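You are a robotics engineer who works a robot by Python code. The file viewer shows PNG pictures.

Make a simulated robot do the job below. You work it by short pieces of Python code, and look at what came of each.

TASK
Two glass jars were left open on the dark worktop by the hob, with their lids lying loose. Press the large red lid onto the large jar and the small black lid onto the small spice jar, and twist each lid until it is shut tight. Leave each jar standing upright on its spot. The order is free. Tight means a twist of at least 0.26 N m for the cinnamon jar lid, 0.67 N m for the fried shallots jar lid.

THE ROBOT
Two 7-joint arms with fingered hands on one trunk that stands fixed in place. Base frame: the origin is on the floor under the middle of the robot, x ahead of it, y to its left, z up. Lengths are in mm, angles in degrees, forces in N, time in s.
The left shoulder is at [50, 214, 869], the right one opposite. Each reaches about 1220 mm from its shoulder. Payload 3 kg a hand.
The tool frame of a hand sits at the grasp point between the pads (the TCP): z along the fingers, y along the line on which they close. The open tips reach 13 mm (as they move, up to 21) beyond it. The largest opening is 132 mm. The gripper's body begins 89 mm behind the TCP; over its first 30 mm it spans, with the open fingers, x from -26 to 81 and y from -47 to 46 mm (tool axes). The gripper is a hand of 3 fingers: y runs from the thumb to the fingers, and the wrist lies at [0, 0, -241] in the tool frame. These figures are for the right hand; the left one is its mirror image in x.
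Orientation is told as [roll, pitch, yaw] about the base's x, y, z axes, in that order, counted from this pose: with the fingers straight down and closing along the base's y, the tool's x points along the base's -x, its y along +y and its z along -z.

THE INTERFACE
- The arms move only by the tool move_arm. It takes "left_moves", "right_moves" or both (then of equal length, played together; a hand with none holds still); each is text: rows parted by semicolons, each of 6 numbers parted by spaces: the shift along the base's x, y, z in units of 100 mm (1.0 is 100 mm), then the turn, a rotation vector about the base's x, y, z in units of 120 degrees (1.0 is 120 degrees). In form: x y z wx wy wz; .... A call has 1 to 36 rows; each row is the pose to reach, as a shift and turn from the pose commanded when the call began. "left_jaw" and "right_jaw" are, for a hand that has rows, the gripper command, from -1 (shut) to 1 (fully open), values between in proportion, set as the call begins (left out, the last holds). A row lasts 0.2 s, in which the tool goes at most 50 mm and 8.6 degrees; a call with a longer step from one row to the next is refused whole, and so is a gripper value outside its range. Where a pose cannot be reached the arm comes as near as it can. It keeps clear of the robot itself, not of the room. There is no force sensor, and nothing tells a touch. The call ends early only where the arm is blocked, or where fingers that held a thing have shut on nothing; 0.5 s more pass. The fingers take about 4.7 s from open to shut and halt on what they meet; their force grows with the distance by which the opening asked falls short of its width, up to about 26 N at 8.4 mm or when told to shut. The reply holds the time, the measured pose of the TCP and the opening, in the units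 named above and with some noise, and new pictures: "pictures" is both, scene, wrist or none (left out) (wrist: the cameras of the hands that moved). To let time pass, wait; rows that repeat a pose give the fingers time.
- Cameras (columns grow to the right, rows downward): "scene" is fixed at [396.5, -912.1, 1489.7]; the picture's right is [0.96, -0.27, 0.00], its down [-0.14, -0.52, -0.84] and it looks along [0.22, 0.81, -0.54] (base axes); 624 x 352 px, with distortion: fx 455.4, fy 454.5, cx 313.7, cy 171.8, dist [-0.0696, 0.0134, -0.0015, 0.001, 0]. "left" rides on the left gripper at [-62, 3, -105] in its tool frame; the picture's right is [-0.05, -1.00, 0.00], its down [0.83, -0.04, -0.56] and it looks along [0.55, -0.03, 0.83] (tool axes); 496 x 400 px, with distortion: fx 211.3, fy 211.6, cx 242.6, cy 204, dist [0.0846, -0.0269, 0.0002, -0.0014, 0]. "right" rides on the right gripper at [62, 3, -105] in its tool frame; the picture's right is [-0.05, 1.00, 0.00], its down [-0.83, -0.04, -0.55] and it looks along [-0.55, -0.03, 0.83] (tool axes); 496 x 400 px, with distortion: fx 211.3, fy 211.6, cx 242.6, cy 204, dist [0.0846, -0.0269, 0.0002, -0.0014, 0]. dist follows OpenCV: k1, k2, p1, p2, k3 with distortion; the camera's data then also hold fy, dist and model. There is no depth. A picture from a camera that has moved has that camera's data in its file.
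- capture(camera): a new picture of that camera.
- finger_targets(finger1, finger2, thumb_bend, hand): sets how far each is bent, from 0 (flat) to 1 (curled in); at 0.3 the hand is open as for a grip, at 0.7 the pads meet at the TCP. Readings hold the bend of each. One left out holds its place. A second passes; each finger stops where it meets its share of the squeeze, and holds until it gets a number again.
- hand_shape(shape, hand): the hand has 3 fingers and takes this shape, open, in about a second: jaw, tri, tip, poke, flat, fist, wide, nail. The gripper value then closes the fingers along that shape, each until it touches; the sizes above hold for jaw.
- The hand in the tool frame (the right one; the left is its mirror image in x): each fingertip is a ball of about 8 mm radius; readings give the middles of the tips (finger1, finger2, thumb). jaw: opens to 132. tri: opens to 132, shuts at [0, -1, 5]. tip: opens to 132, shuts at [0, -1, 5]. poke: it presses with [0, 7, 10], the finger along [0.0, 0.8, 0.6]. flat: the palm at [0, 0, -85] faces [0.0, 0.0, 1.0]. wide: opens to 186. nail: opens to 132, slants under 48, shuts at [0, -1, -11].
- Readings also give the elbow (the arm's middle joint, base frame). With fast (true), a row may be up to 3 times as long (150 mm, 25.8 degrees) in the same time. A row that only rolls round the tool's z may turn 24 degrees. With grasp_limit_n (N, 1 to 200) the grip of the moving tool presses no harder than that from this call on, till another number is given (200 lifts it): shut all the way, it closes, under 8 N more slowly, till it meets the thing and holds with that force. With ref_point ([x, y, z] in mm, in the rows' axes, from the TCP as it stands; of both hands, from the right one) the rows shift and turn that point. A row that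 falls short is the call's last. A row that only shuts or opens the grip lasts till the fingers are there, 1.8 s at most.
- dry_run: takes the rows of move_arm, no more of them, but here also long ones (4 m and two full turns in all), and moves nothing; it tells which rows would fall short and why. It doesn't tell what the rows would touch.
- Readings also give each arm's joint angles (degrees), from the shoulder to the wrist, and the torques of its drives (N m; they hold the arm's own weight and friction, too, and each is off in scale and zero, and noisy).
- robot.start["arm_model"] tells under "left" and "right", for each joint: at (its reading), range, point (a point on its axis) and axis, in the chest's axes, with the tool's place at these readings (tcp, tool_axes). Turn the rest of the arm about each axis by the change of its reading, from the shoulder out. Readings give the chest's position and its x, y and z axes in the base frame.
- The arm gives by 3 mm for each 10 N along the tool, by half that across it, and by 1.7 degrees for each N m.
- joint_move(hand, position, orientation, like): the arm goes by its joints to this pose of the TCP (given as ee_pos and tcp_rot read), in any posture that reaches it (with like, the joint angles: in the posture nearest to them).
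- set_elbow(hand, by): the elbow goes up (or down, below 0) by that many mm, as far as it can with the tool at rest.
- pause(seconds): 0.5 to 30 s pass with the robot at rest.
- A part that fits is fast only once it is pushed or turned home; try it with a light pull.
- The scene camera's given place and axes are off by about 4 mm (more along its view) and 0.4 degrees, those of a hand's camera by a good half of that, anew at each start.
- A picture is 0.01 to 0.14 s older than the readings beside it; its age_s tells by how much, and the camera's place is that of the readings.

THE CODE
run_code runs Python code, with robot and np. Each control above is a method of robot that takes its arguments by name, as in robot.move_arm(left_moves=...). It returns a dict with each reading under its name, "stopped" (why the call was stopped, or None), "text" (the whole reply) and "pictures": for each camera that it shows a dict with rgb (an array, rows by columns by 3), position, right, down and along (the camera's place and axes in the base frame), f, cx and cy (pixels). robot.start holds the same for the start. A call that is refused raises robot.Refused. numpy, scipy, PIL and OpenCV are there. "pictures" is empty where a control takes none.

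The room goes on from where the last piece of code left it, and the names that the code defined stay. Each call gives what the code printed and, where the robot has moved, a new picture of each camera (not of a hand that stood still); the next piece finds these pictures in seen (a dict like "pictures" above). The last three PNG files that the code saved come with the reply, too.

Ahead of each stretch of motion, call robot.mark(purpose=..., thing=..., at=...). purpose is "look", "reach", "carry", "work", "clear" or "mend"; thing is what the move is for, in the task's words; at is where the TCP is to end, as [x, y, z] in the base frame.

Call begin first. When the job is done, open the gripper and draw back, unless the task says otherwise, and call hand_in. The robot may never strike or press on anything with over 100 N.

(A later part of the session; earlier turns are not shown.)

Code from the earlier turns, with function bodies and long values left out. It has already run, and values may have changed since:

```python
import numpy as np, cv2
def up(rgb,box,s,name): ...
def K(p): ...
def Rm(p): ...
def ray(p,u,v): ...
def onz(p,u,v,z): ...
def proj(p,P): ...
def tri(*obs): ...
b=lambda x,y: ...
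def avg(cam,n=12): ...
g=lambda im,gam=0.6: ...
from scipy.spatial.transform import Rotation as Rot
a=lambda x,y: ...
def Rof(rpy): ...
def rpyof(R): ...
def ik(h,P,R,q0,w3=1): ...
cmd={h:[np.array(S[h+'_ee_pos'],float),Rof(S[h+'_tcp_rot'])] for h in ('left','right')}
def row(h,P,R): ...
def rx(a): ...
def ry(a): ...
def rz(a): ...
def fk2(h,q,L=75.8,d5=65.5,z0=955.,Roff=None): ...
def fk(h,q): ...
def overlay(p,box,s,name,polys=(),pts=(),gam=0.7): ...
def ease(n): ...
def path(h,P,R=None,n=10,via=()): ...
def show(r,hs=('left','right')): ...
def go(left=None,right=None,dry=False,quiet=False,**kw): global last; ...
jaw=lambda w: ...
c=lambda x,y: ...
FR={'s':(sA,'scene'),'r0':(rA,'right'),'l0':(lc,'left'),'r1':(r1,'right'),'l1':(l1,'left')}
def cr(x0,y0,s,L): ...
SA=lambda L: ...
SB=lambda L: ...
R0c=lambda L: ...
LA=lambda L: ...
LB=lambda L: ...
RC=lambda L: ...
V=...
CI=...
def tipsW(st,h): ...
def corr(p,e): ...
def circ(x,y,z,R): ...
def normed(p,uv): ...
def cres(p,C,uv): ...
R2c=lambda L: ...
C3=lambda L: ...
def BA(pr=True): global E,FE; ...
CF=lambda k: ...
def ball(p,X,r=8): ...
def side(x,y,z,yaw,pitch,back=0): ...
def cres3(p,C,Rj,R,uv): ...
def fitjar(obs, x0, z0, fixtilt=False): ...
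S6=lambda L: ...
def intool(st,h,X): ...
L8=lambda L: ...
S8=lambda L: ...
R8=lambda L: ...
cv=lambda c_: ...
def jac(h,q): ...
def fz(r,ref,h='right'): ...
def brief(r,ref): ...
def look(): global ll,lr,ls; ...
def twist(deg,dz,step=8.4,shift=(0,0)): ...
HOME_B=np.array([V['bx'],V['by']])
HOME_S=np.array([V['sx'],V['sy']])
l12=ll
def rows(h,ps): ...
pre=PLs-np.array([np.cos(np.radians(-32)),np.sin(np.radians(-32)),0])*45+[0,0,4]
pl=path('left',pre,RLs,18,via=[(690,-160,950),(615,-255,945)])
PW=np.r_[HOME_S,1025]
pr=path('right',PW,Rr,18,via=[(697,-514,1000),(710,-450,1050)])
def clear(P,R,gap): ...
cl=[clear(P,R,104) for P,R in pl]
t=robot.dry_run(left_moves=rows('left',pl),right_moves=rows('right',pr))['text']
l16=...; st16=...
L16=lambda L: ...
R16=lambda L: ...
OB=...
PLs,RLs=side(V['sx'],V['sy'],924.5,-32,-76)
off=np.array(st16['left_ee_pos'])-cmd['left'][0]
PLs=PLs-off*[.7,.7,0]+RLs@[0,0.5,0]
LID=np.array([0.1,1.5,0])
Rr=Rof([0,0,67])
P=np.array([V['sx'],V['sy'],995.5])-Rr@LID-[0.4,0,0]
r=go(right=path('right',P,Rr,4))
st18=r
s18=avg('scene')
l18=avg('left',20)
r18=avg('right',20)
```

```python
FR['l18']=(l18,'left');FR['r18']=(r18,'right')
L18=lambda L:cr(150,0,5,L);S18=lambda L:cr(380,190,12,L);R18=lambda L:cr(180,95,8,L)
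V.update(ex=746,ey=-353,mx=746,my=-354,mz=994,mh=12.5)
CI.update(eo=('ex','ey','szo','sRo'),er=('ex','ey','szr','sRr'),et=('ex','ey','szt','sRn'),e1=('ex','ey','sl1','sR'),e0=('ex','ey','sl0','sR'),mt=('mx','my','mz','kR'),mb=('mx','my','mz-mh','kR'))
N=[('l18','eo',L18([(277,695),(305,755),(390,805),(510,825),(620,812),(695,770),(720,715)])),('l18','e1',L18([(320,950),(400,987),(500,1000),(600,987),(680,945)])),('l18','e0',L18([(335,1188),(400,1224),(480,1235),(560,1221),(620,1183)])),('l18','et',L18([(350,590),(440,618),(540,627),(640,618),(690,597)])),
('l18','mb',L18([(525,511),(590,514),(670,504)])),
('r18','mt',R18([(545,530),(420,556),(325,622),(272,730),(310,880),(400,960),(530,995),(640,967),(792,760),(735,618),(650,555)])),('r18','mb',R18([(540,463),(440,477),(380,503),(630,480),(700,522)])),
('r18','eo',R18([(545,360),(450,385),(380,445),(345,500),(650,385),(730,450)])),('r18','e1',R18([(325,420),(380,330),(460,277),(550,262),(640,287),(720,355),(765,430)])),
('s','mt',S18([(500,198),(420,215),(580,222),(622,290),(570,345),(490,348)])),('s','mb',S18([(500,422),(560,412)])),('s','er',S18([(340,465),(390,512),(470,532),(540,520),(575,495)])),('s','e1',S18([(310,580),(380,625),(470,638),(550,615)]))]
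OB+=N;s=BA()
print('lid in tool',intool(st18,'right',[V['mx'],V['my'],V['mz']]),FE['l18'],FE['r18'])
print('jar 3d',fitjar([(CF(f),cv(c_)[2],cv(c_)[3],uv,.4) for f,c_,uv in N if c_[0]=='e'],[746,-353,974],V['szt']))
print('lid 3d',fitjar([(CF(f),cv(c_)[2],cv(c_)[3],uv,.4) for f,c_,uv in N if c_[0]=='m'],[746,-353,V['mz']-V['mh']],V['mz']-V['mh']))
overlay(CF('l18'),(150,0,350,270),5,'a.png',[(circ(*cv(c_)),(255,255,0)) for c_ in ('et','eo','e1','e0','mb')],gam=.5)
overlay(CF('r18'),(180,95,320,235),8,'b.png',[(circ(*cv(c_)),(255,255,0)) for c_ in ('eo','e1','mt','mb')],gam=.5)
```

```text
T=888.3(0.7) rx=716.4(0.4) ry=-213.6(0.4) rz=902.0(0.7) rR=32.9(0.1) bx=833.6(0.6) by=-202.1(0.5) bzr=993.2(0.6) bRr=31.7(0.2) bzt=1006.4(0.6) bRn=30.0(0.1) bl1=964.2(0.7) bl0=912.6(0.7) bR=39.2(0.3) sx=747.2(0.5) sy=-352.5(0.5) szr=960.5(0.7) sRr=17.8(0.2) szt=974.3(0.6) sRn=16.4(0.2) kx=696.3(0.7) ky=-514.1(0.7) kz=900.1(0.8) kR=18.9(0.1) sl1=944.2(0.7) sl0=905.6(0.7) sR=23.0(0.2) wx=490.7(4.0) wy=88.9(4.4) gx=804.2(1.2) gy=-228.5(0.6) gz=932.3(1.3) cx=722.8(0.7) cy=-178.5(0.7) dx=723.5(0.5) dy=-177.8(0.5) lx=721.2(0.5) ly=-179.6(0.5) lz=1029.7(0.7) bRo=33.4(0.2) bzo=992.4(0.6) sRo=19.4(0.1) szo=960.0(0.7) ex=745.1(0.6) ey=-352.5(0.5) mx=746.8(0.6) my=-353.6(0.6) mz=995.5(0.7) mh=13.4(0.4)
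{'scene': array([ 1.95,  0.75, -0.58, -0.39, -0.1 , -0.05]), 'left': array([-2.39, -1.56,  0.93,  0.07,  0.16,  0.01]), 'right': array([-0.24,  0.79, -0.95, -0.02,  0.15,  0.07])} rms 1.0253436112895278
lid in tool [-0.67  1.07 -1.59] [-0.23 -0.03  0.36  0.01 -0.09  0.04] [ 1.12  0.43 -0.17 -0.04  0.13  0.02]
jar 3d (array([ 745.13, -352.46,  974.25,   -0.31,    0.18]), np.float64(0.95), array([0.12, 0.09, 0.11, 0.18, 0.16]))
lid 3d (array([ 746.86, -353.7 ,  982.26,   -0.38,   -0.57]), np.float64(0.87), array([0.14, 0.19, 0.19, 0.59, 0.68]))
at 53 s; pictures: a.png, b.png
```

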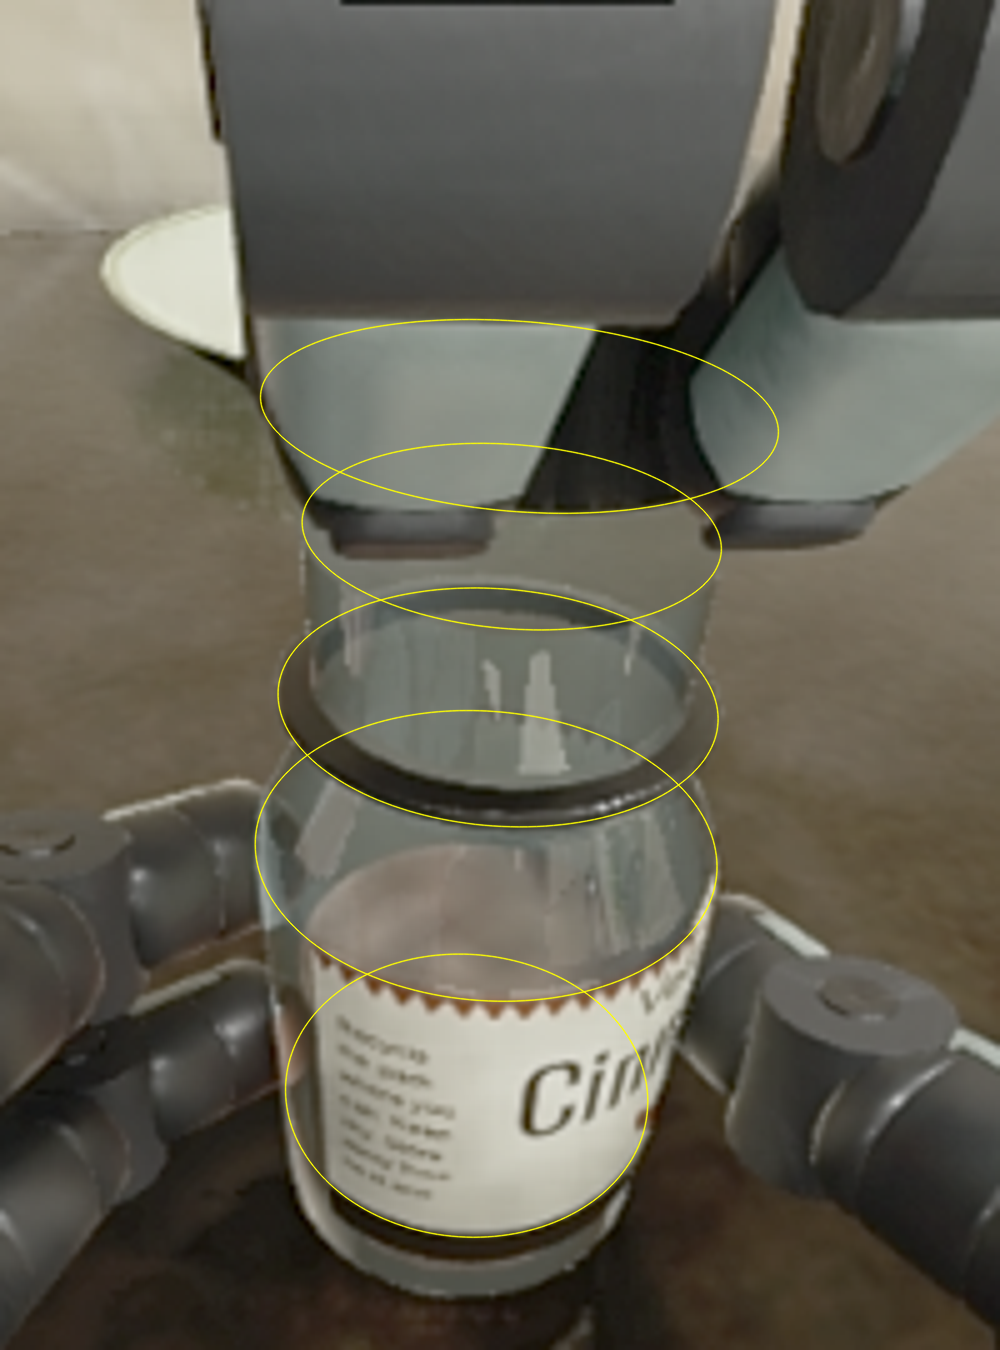

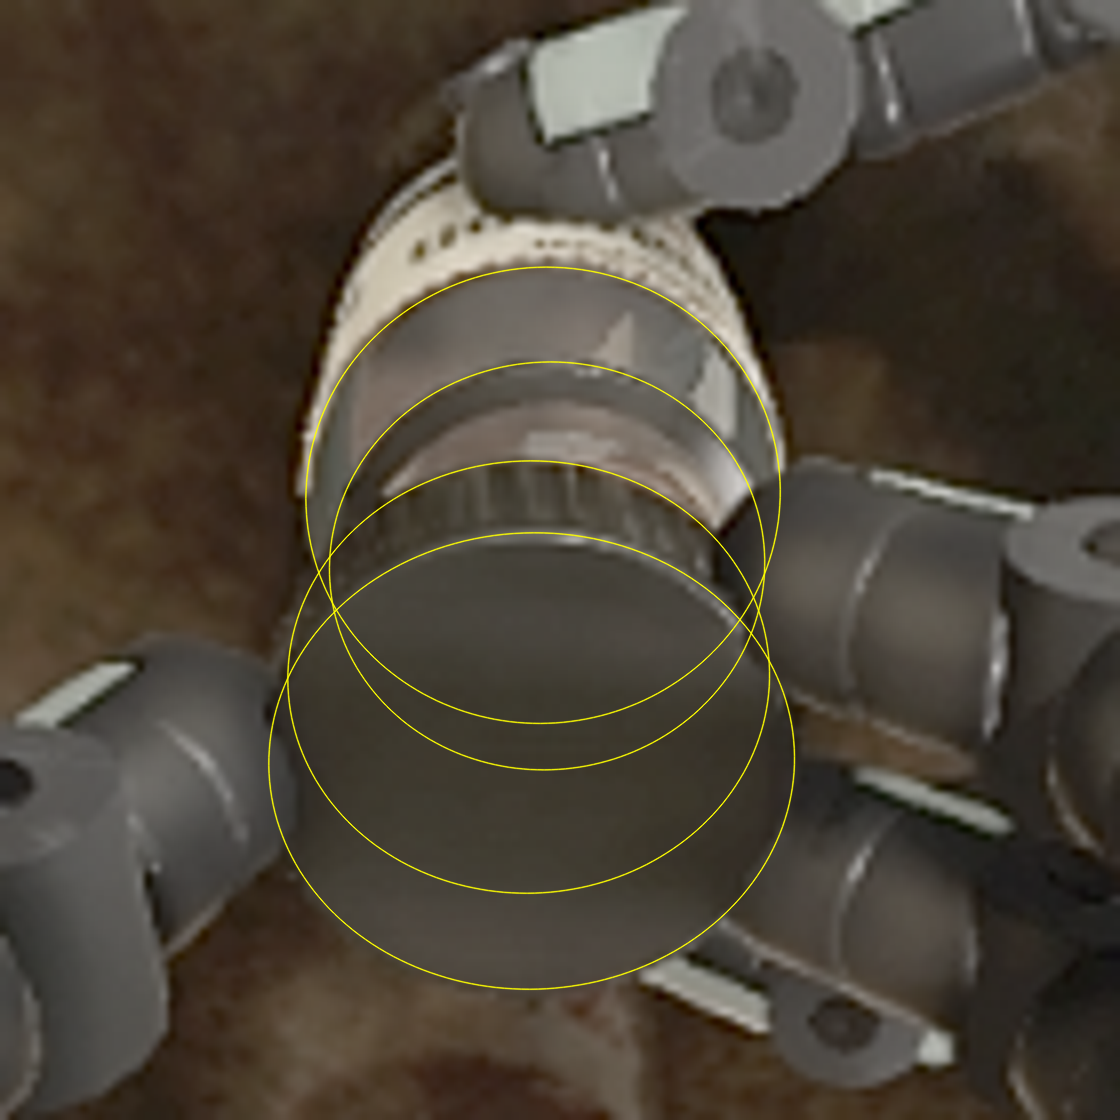

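```python
P=cmd['right'][0]+[-1.7,1.1,-15.8]
r=go(right=path('right',P,None,6,via=[P+[0,0,13],P+[0,0,4]]),quiet=True);brief(r,st18);st19=r
look();l19=ll
up(g(ll['rgb'],.5),(150,0,350,270),5,'a.png');up(g(lr['rgb'],.5),(180,95,320,235),8,'c.png')
```

```text
54.2 pos [745.0, -352.2, 979.8] err [-1.31 -0.45  0.1 ] rot [0.0, 0.2, 66.9] cyaw 67.0 Fz -6.0 tau [-0.86, -15.85, 2.26, -3.59, 0.33, 0.72, -0.02] gap 32.2 q7 -165.1 | L [743.4, -352.4, 924.7] [-1.07, -22.59, 0.56, -2.38, -0.19, -0.83, -0.04] 40.7
at 54 s; pictures: scene, right, a.png, c.png
```

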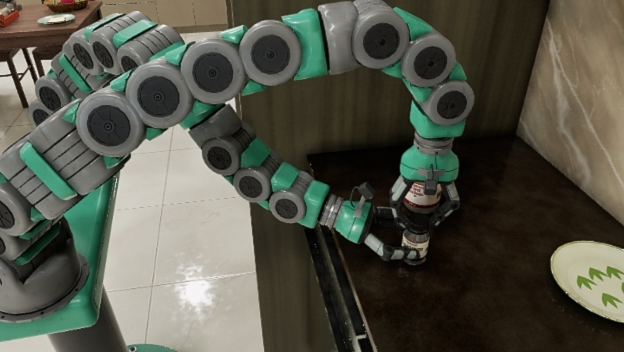

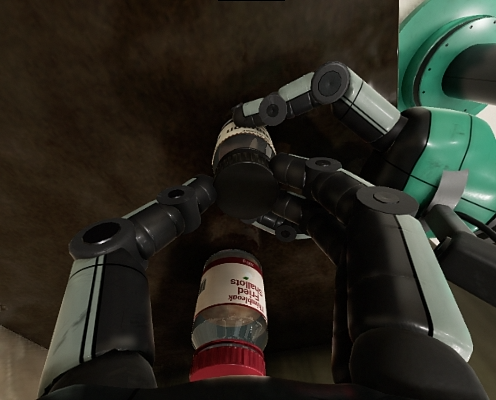

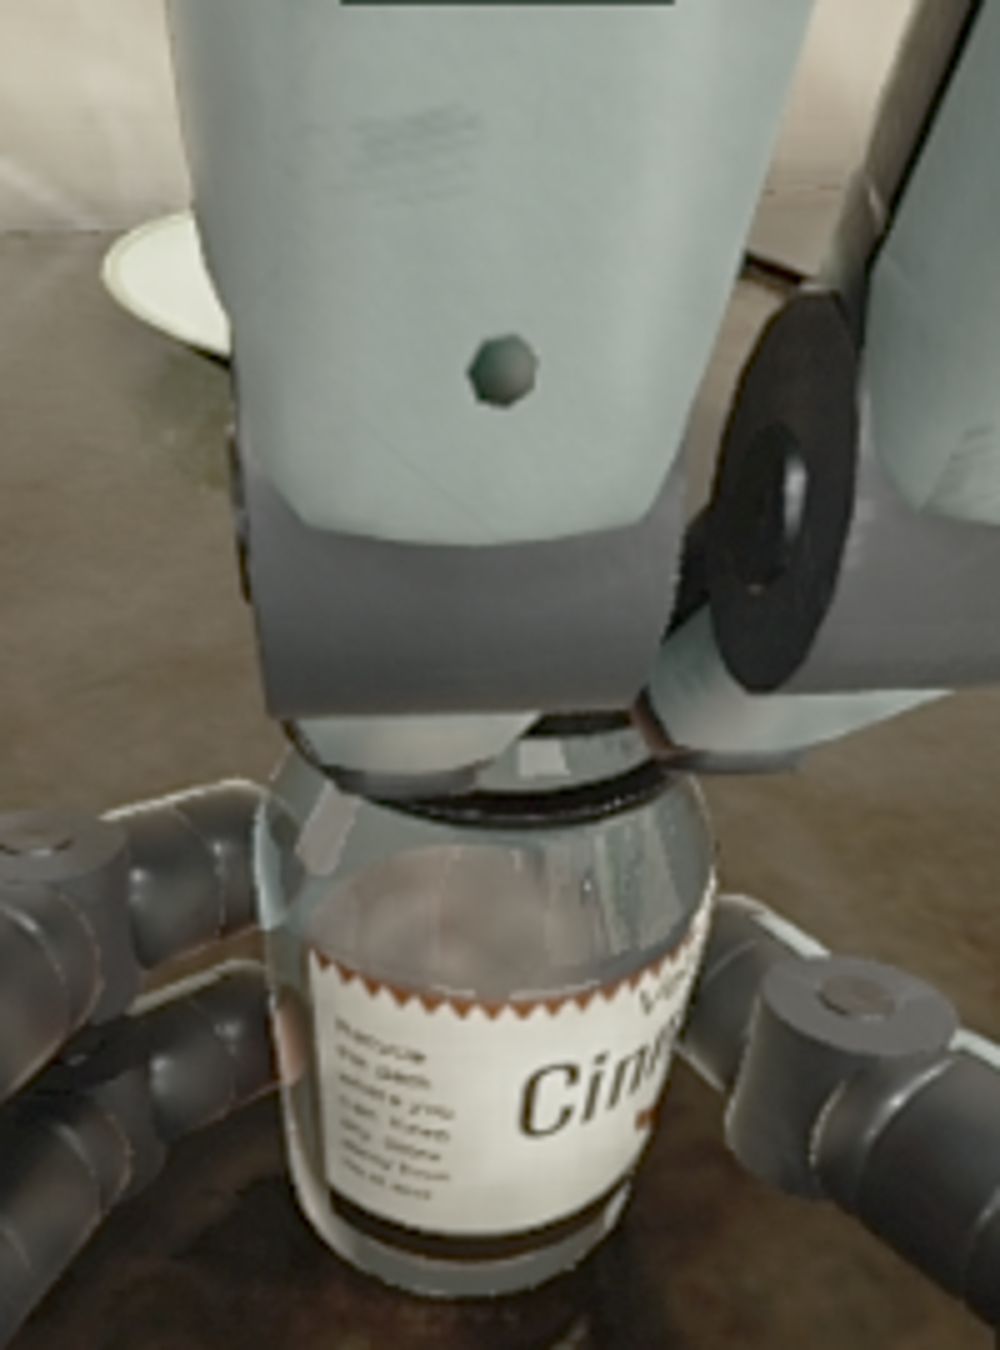

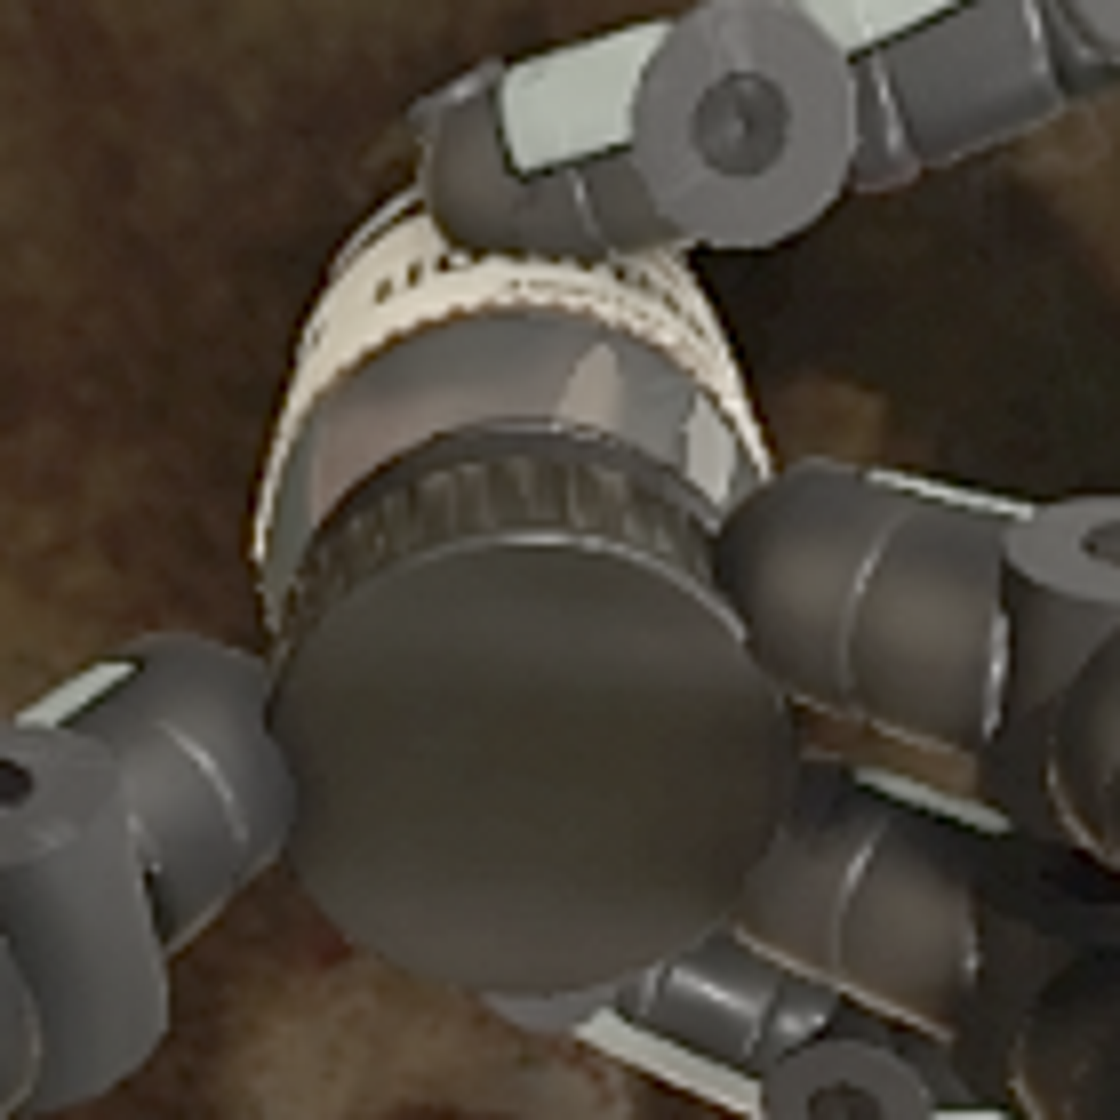

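```python
LID=np.array([0.1,1.2,0]);st8=st18
robot.mark(purpose='work',thing='small black lid',at=[745,-352,977])
r=twist(100,1.2)
look();l20=ll;st20=r
up(g(ll['rgb'],.5),(150,0,350,270),5,'a.png');up(g(lr['rgb'],.5),(180,95,320,235),8,'c.png')
```

```text
56.9 pos [744.4, -354.1, 978.1] err [-0.19 -1.66 -0.4 ] rot [-0.1, 0.1, -33.0] cyaw -33.0 Fz 3.4 tau [-0.75, -20.38, 1.17, -7.32, 0.06, -1.16, 0.01] gap 32.0 q7 -67.4 | L [743.7, -352.7, 924.6] [-1.27, -21.87, 0.03, -0.96, -0.28, -0.08, -0.05] 39.7
at 57 s; pictures: scene, right, a.png, c.png
```

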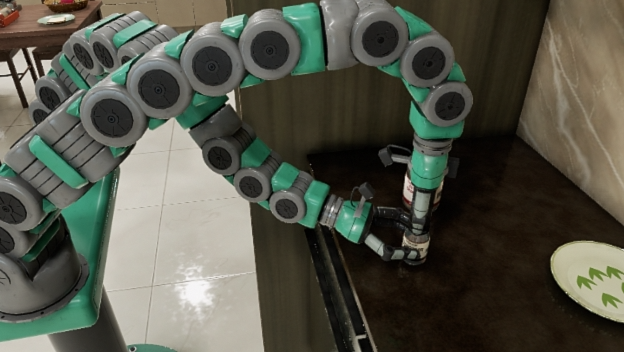

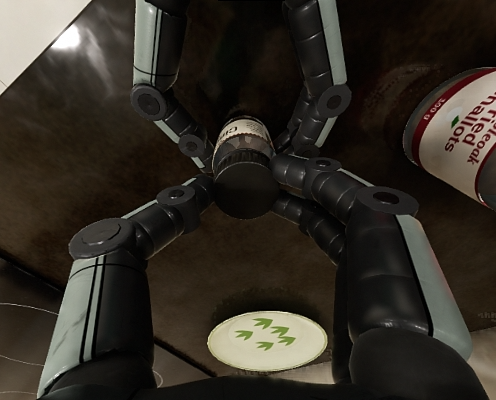

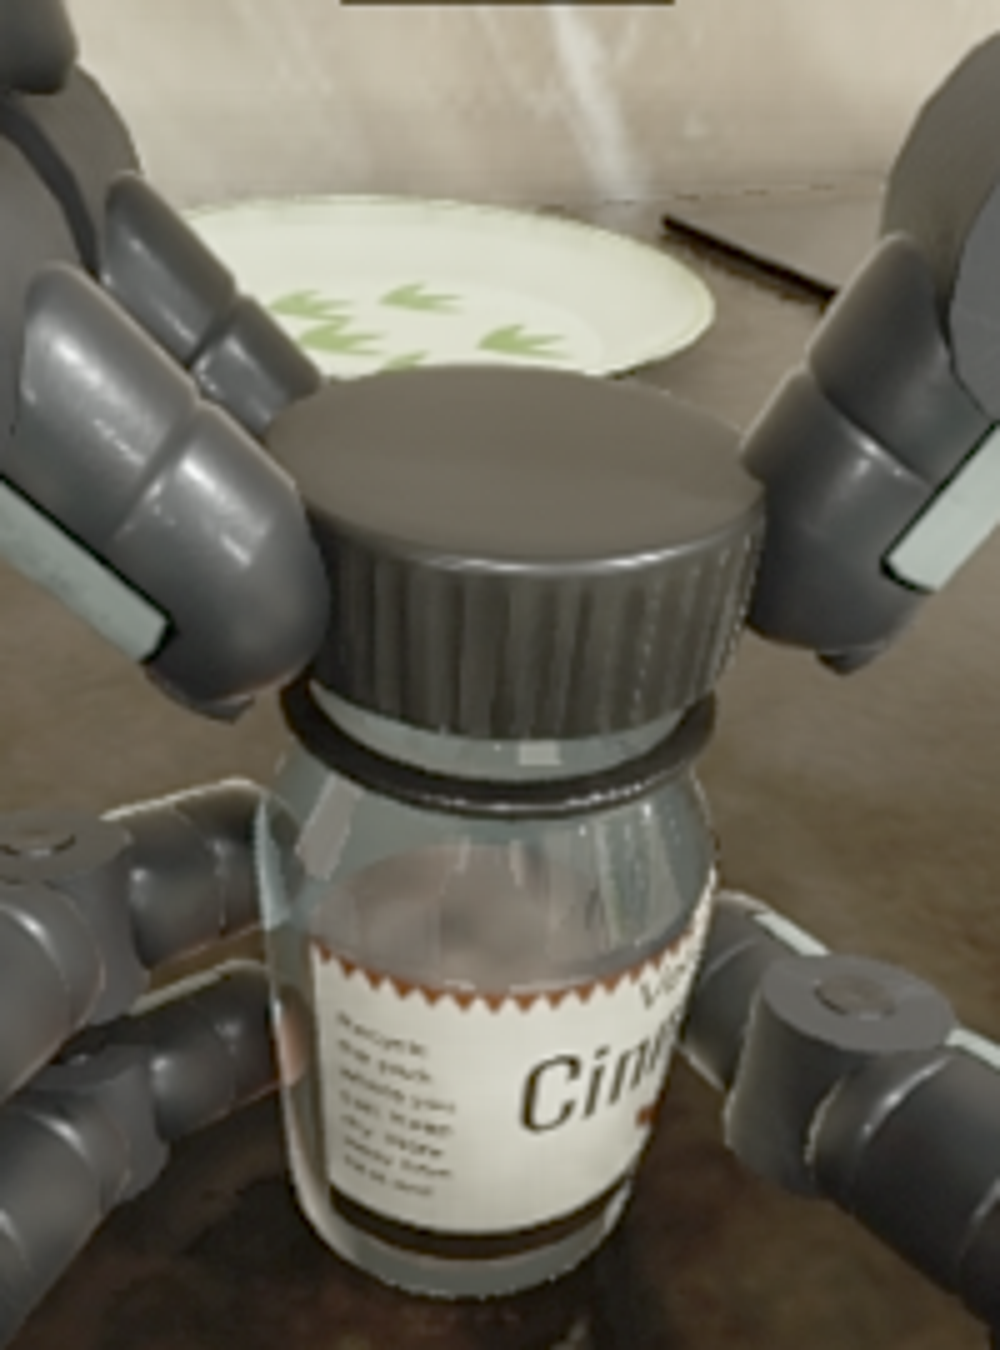

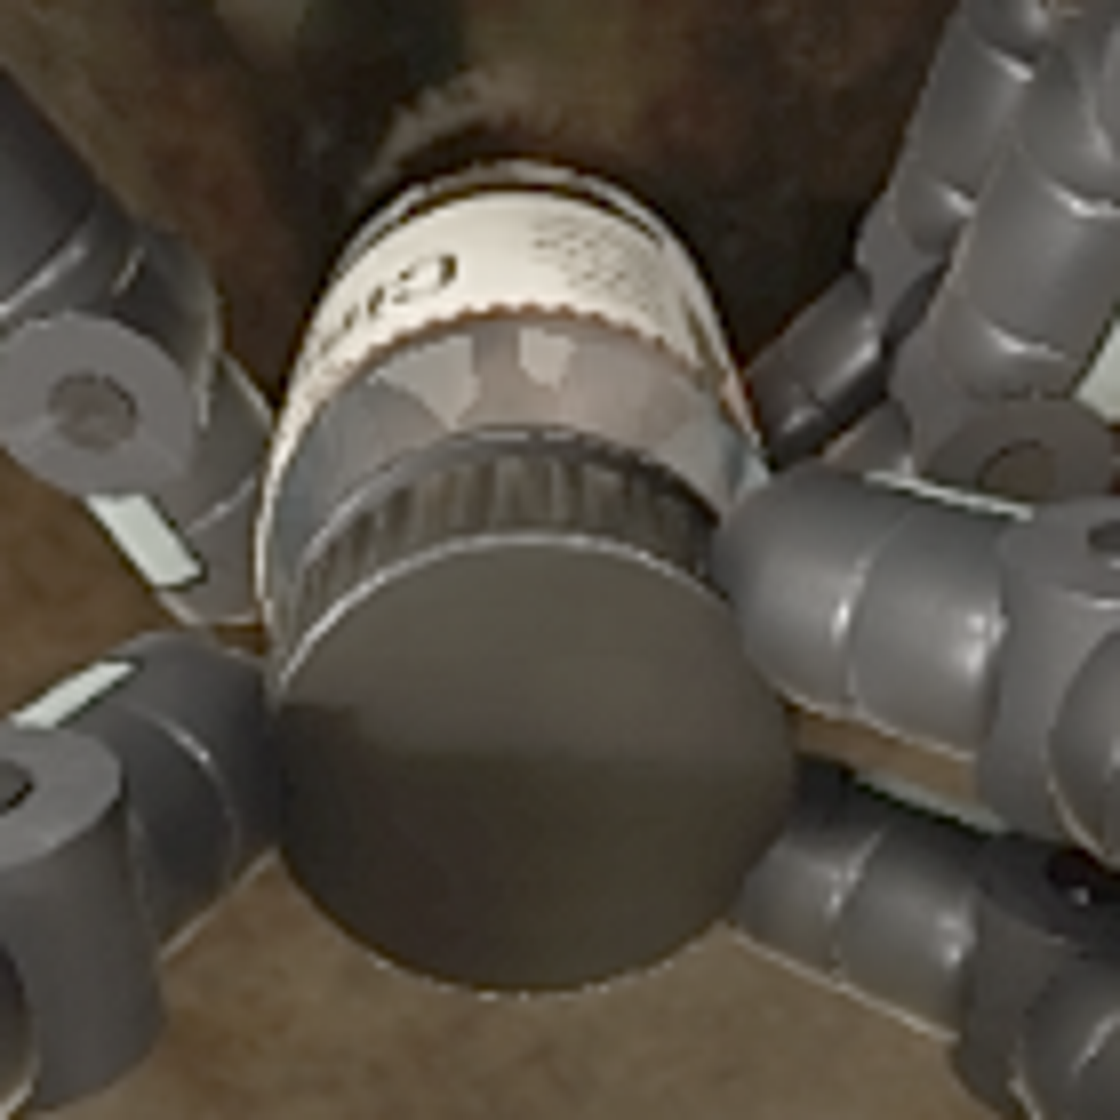

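```python
lag=lambda r:(r['right_tcp_rot'][2]-rpyof(cmd['right'][1])[2]+180)%360-180
tot=100
d=150
while True:
    r=twist(d,d/360*3.4);tot+=d;tq=r['right_joint torques'][6];print('  total',tot,'tq',tq,'lag %.2f'%lag(r))
    if (tq>0.42 and lag(r)>0.55) or r['stopped'] or r['right_joint angles'][6]>155 or tot>=300: break
    d=6 if tq>0.15 else 12
look();l21=ll;st21=r
up(g(ll['rgb'],.5),(150,0,350,270),5,'a.png');up(g(lr['rgb'],.5),(180,95,320,235),8,'c.png')
```

```text
60.9 pos [745.8, -352.1, 976.9] err [ 0.67 -1.93 -0.18] rot [0.0, 0.2, 177.1] cyaw 177.0 Fz -0.8 tau [-0.27, -19.68, -0.03, -4.85, -0.18, 0.46, 0.06] gap 31.9 q7 81.6 | L [743.4, -352.0, 923.3] [0.24, -22.47, 0.92, -2.36, 0.03, -0.71, 0.04] 39.4
  total 250 tq 0.06 lag 0.10
61.7 pos [746.0, -352.1, 976.9] err [ 0.62 -1.91 -0.07] rot [0.1, 0.2, 165.0] cyaw 165.0 Fz -1.2 tau [-0.57, -20.63, -0.03, -4.04, 0.0, 0.34, 0.2] gap 32.0 q7 93.6 | L [743.2, -352.1, 923.4] [1.02, -22.87, 1.79, -2.25, 0.17, -1.04, 0.07] 39.4
  total 262 tq 0.2 lag -0.00
62.2 pos [746.1, -352.0, 976.9] err [ 0.6  -1.78 -0.01] rot [0.0, 0.1, 159.1] cyaw 159.0 Fz -1.0 tau [-0.6, -20.82, -0.02, -4.1, -0.03, 0.37, 0.37] gap 32.0 q7 99.4 | L [743.1, -352.1, 923.4] [1.21, -22.53, 1.97, -2.38, 0.27, -1.01, 0.09] 39.4
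  total 268 tq 0.37 lag 0.10
62.8 pos [745.3, -351.6, 976.9] err [-0.32 -1.34  0.04] rot [0.0, 0.3, 153.4] cyaw 153.0 Fz -5.0 tau [-0.22, -20.81, 0.43, -1.52, -0.18, 0.95, 0.49] gap 32.0 q7 105.4 | L [742.0, -351.6, 925.3] [2.12, -22.26, 2.84, -1.32, 0.43, -0.86, 0.16] 39.3
  total 274 tq 0.49 lag 0.40
63.4 pos [746.0, -351.8, 976.6] err [ 0.27 -1.48 -0.2 ] rot [0.0, 0.2, 147.4] cyaw 147.0 Fz -8.7 tau [-0.28, -16.91, 0.26, -0.86, -0.16, 1.29, 0.46] gap 32.0 q7 111.1 | L [742.2, -351.6, 925.2] [1.57, -22.01, 2.91, -1.27, 0.57, -0.91, 0.08] 39.3
  total 280 tq 0.46 lag 0.40
64.0 pos [745.8, -349.4, 976.4] err [-0.04  0.98 -0.34] rot [0.2, 0.2, 141.3] cyaw 141.0 Fz -9.7 tau [-0.21, -17.33, -0.54, 0.0, 0.29, 1.56, 0.41] gap 32.3 q7 117.2 | L [742.1, -351.1, 925.5] [0.67, -20.23, 2.5, -1.55, 0.47, -0.61, 0.05] 39.3
  total 286 tq 0.41 lag 0.30
64.6 pos [744.6, -351.0, 974.5] err [-1.34 -0.54 -2.19] rot [0.0, -0.1, 134.8] cyaw 135.0 Fz -3.8 tau [-0.57, -16.5, -1.04, -3.5, 0.25, -0.8, 0.33] gap 32.0 q7 123.6 | L [742.4, -352.5, 923.5] [-1.52, -22.85, 0.5, -2.29, 0.02, -0.83, 0.03] 38.5
  total 292 tq 0.33 lag -0.20
65.3 pos [746.4, -351.2, 976.3] err [ 0.37 -0.66 -0.33] rot [0.3, -0.1, 129.1] cyaw 129.0 Fz 5.7 tau [-0.05, -19.55, -0.58, -7.99, 0.05, -2.77, 0.44] gap 31.6 q7 129.2 | L [744.0, -352.8, 924.4] [-1.6, -22.15, -0.49, -0.35, -0.16, -0.13, 0.13] 38.4
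  total 298 tq 0.44 lag 0.10
65.9 pos [745.1, -350.5, 975.7] err [-1.01  0.14 -0.87] rot [0.4, 0.0, 123.0] cyaw 123.0 Fz 7.1 tau [-0.52, -19.9, -0.92, -8.51, 0.09, -3.34, 0.38] gap 31.3 q7 135.2 | L [744.0, -353.0, 924.4] [-1.54, -22.06, -0.36, 0.12, -0.08, 0.05, 0.14] 38.4
  total 304 tq 0.38 lag 0.00
at 66 s; pictures: scene, right, a.png, c.png
```

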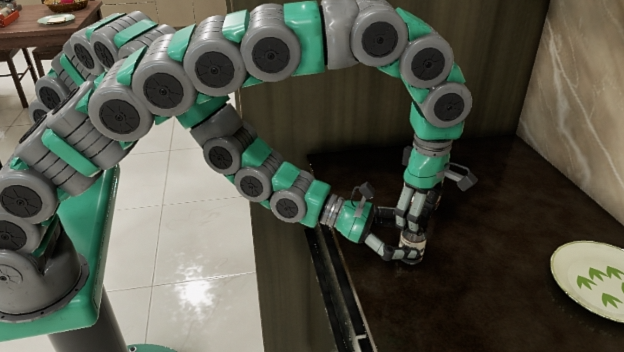

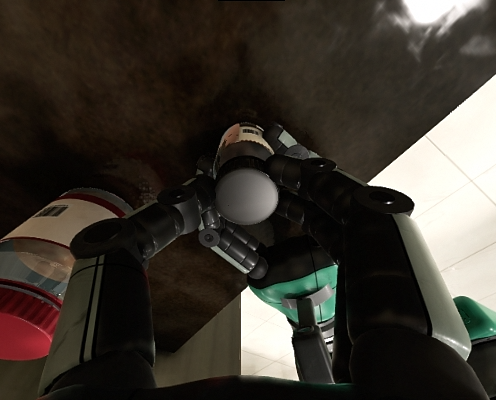

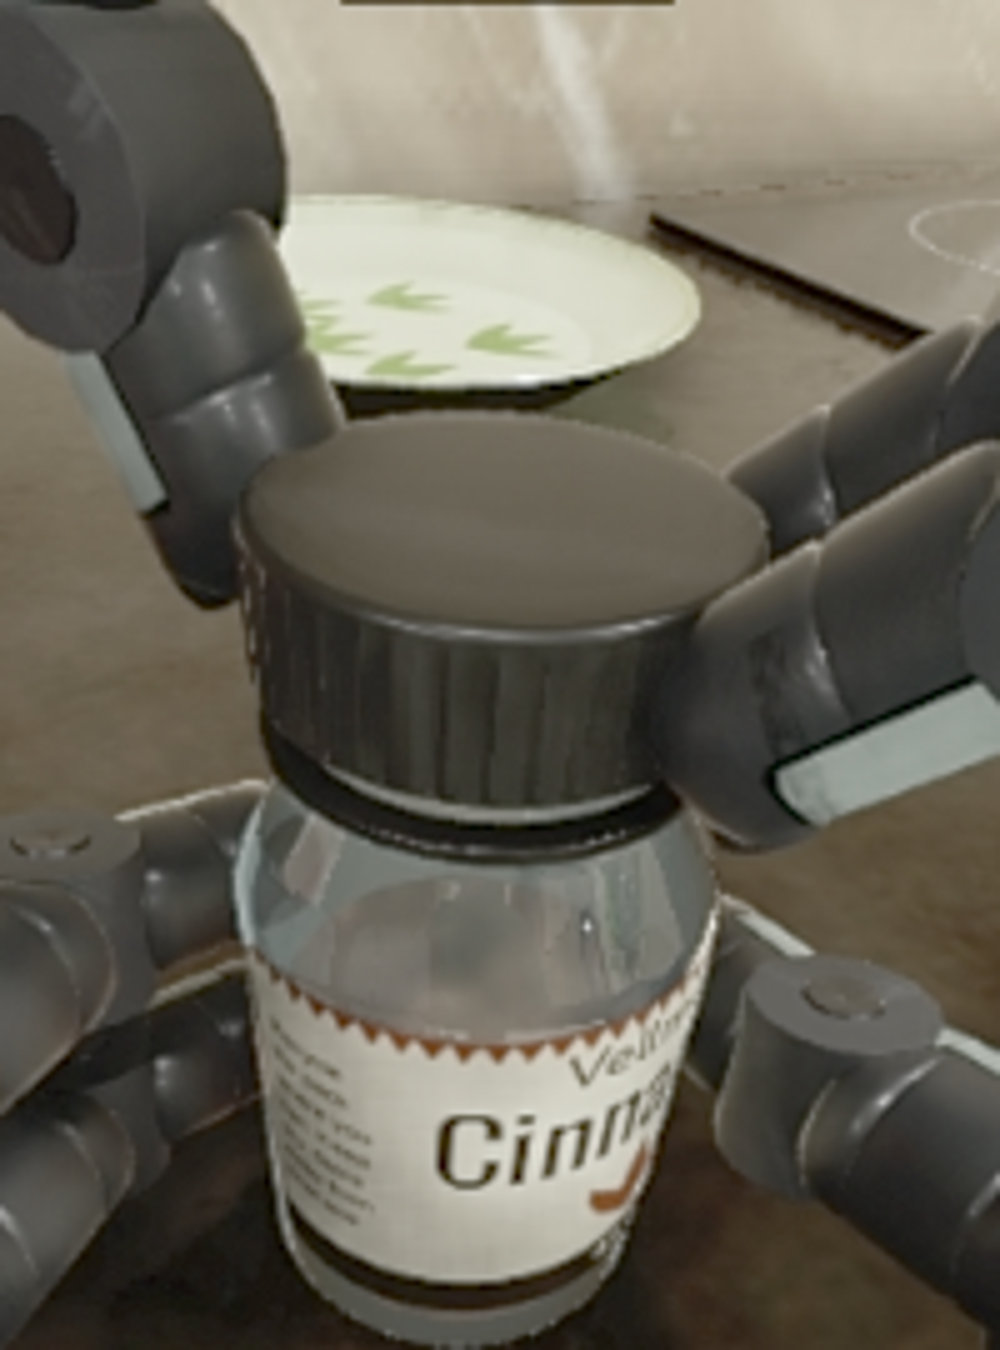

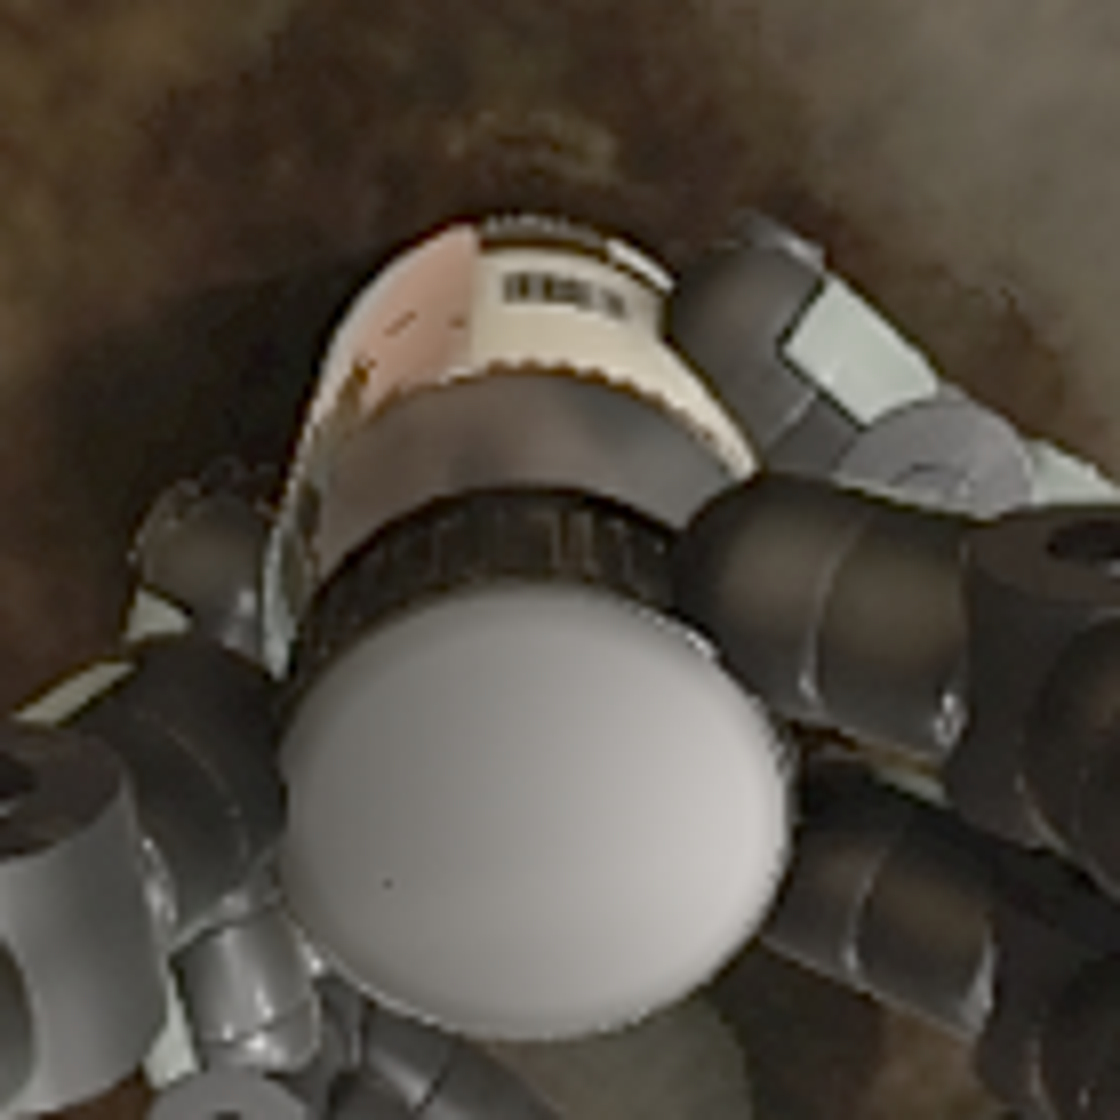

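```python
robot.mark(purpose='clear',thing='small black lid',at=[690,-430,1090])
r=go(right=[tuple(cmd['right'])],right_jaw=jaw(62),quiet=True);brief(r,st18)
assert r['right_finger_gap']>52
P0=cmd['right'][0]
pr=path('right',[660,-440,1095],rz(60)@cmd['right'][1],10,via=[P0+[0,0,85]])
t=robot.dry_run(right_moves=rows('right',pr))['text'];print(t)
if t.startswith('every'):
    r=go(right=pr);st22=r
look();l22=ll
overlay(ll,(150,0,350,290),5,'a.png',[(circ(*cv(c_)),(255,255,0)) for c_ in ('so','s1','s0')],gam=.5)
overlay(ls,(320,130,490,300),6,'b.png',[(circ(*cv(c_)),(255,255,0)) for c_ in ('b0','b1','s1','s0')])
```

```text
67.2 pos [745.2, -350.5, 975.7] err [-0.91  0.14 -0.87] rot [0.4, 0.0, 123.0] cyaw 123.0 Fz -0.3 tau [-0.19, -20.32, -0.89, -4.42, -0.1, 0.12, 0.01] gap 61.9 q7 135.3 | L [742.9, -352.1, 923.8] [-0.66, -23.2, 0.56, -2.32, -0.08, -0.98, -0.08] 38.3
every row is in reach
right fingertips at the last pose, as now bent (base frame): [[674.0, -478.0, 1089.0], [650.0, -481.0, 1089.0], [658.0, -401.0, 1090.0]]
t 69.7 stopped None
left [743.0, -352.1, 923.8] [0.0, -76.2, -31.9] cmd [ 743.53 -350.87  925.23] [  0. -76. -32.] gap 38.0 bend [0.6, 0.59, 0.59]
   tips [[-11.7, 24.3, 3.8], [12.2, 27.4, 3.3], [0.8, -26.0, 4.0]]
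   q [-35.4, 17.8, -8.8, 22.8, 22.2, -13.6, 87.6] tau [-0.53, -23.74, 1.02, -2.26, 0.03, -1.08, -0.11] elbow [373.0, -115.0, 1180.7]
right [659.5, -439.5, 1096.6] [-0.2, -0.1, -177.0] cmd [ 660. -440. 1095.] [   0.    0. -177.] gap 62.0 bend [0.51, 0.51, 0.51]
   tips [[12.5, 39.2, 5.9], [-11.9, 39.2, 5.3], [-0.4, -39.5, 3.3]]
   q [14.9, 14.3, 3.2, 7.3, -4.8, 35.9, 66.3] tau [-0.53, -21.06, -0.83, -1.52, -0.06, -0.8, 0.07] elbow [425.5, -352.7, 1382.0]
at 70 s; pictures: scene, right, a.png, b.png
```

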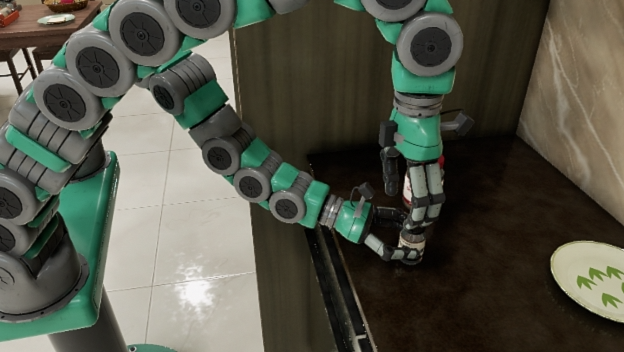

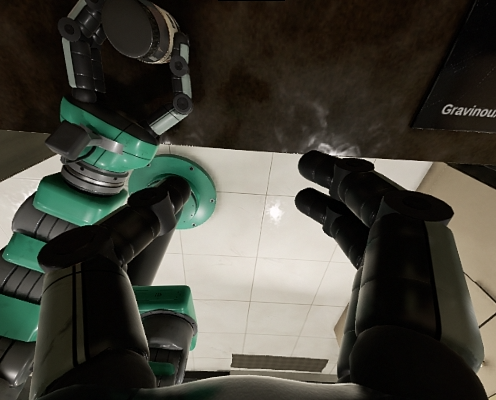

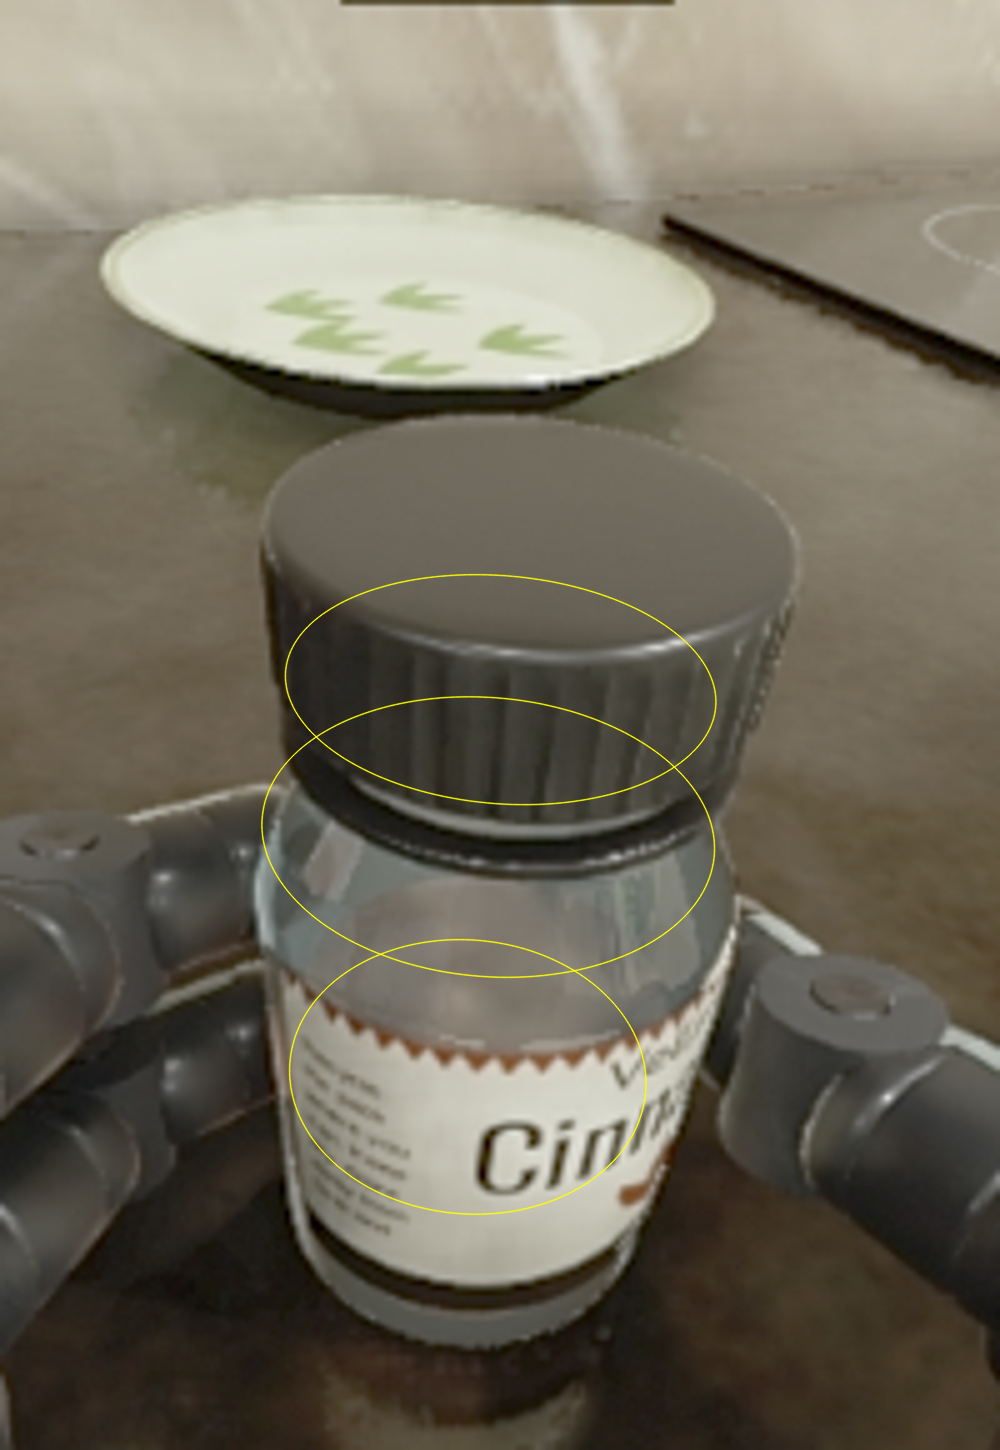

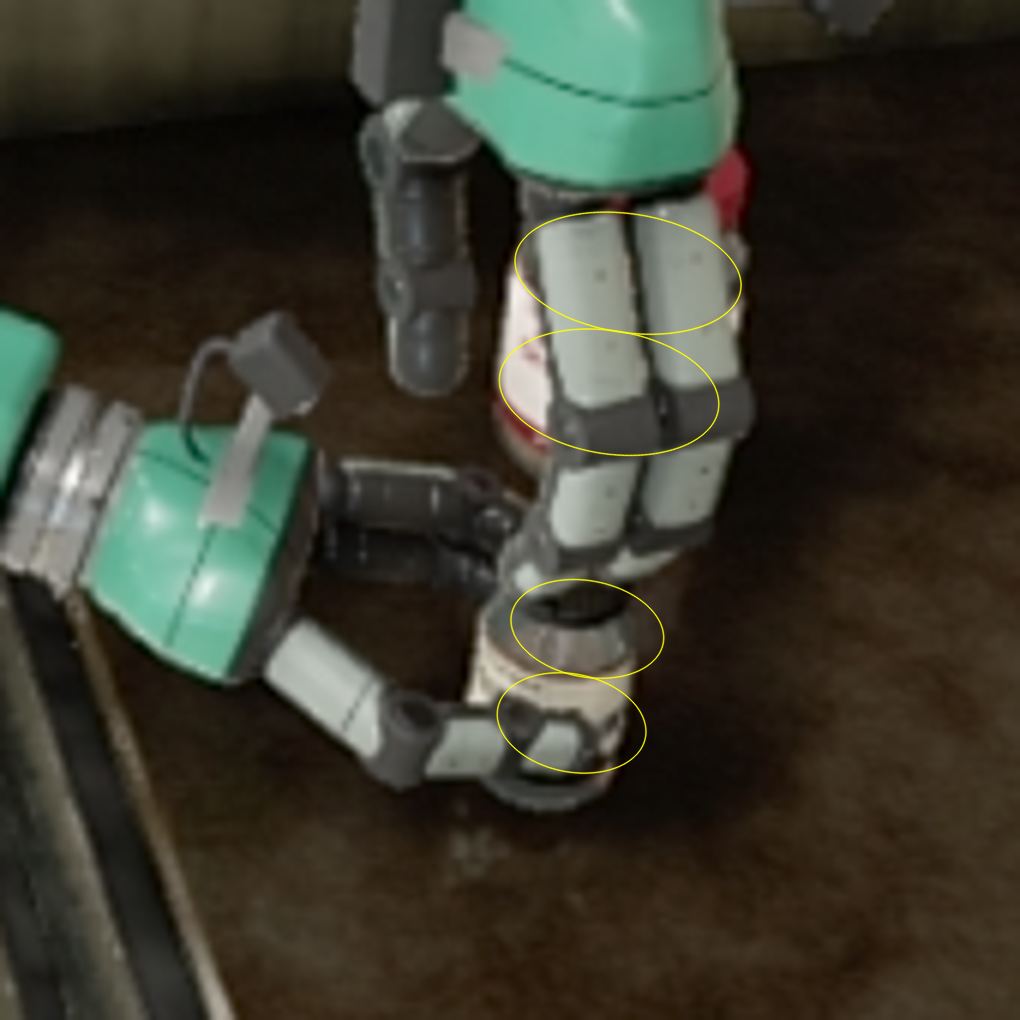

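```python
o=[(l22,V['szo'],V['sRo'],L18([(300,797),(400,858),(520,880),(630,868),(700,835)]),.4),(l22,V['sl1'],V['sR'],L18([(287,972),(380,1030),(500,1054),(600,1042),(700,990)]),.4),(l22,V['sl0'],V['sR'],L18([(312,1215),(390,1270),(480,1288),(560,1275),(615,1242)]),.4)]
J=fitjar(o,[740,-349,974],V['szt']);print(J)
top=L18([(262,530),(300,462),(400,421),(500,414),(620,427),(740,478),(799,560),(760,622),(670,655),(550,664),(420,647),(310,602)])
print('lid top',fitjar([(l22,0,V['kR'],top,.4)],[740,-349,977],0))
J2=fitjar(o+[(l22,V['szt']+3.2,V['kR'],top,.6)],[740,-349,974],V['szt']);print(J2)
Rj=Rot.from_rotvec(np.radians([J[0][3],J[0][4],0])).as_matrix();print('base',J[0][:3]+Rj[:,2]*(V['T']-V['szt']),V['sx'],V['sy'])
print('red lid top',fitjar([(l12,0,V['rR'],L8([(213,150),(300,108),(450,101),(650,110),(850,135),(1006,195),(900,230),(750,240),(580,234),(400,213),(270,183)]),.4)],[723,-178,1010],0),V['bzt'])
```

```text
(array([ 739.56, -348.24,  973.87,    0.15,    0.39]), np.float64(0.88), array([0.67, 0.5 , 0.81, 0.33, 0.4 ]))
lid top (array([ 737.69, -347.19,  977.95,   -0.98,   -0.92]), np.float64(0.83), array([0.28, 0.21, 0.15, 0.26, 0.25]))
(array([ 738.73, -347.79,  974.43,   -0.34,   -0.46]), np.float64(1.65), array([0.14, 0.12, 0.13, 0.17, 0.15]))
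base [ 738.97 -348.02  887.89] 747.2362712719671 -352.5305497463663
red lid top (array([ 722.41, -178.32, 1009.6 ,   -0.37,   -0.36]), np.float64(0.48), array([0.29, 0.15, 0.06, 0.13, 0.09])) 1006.3722147500756
at 70 s; pictures: none, as the robot has not moved
```

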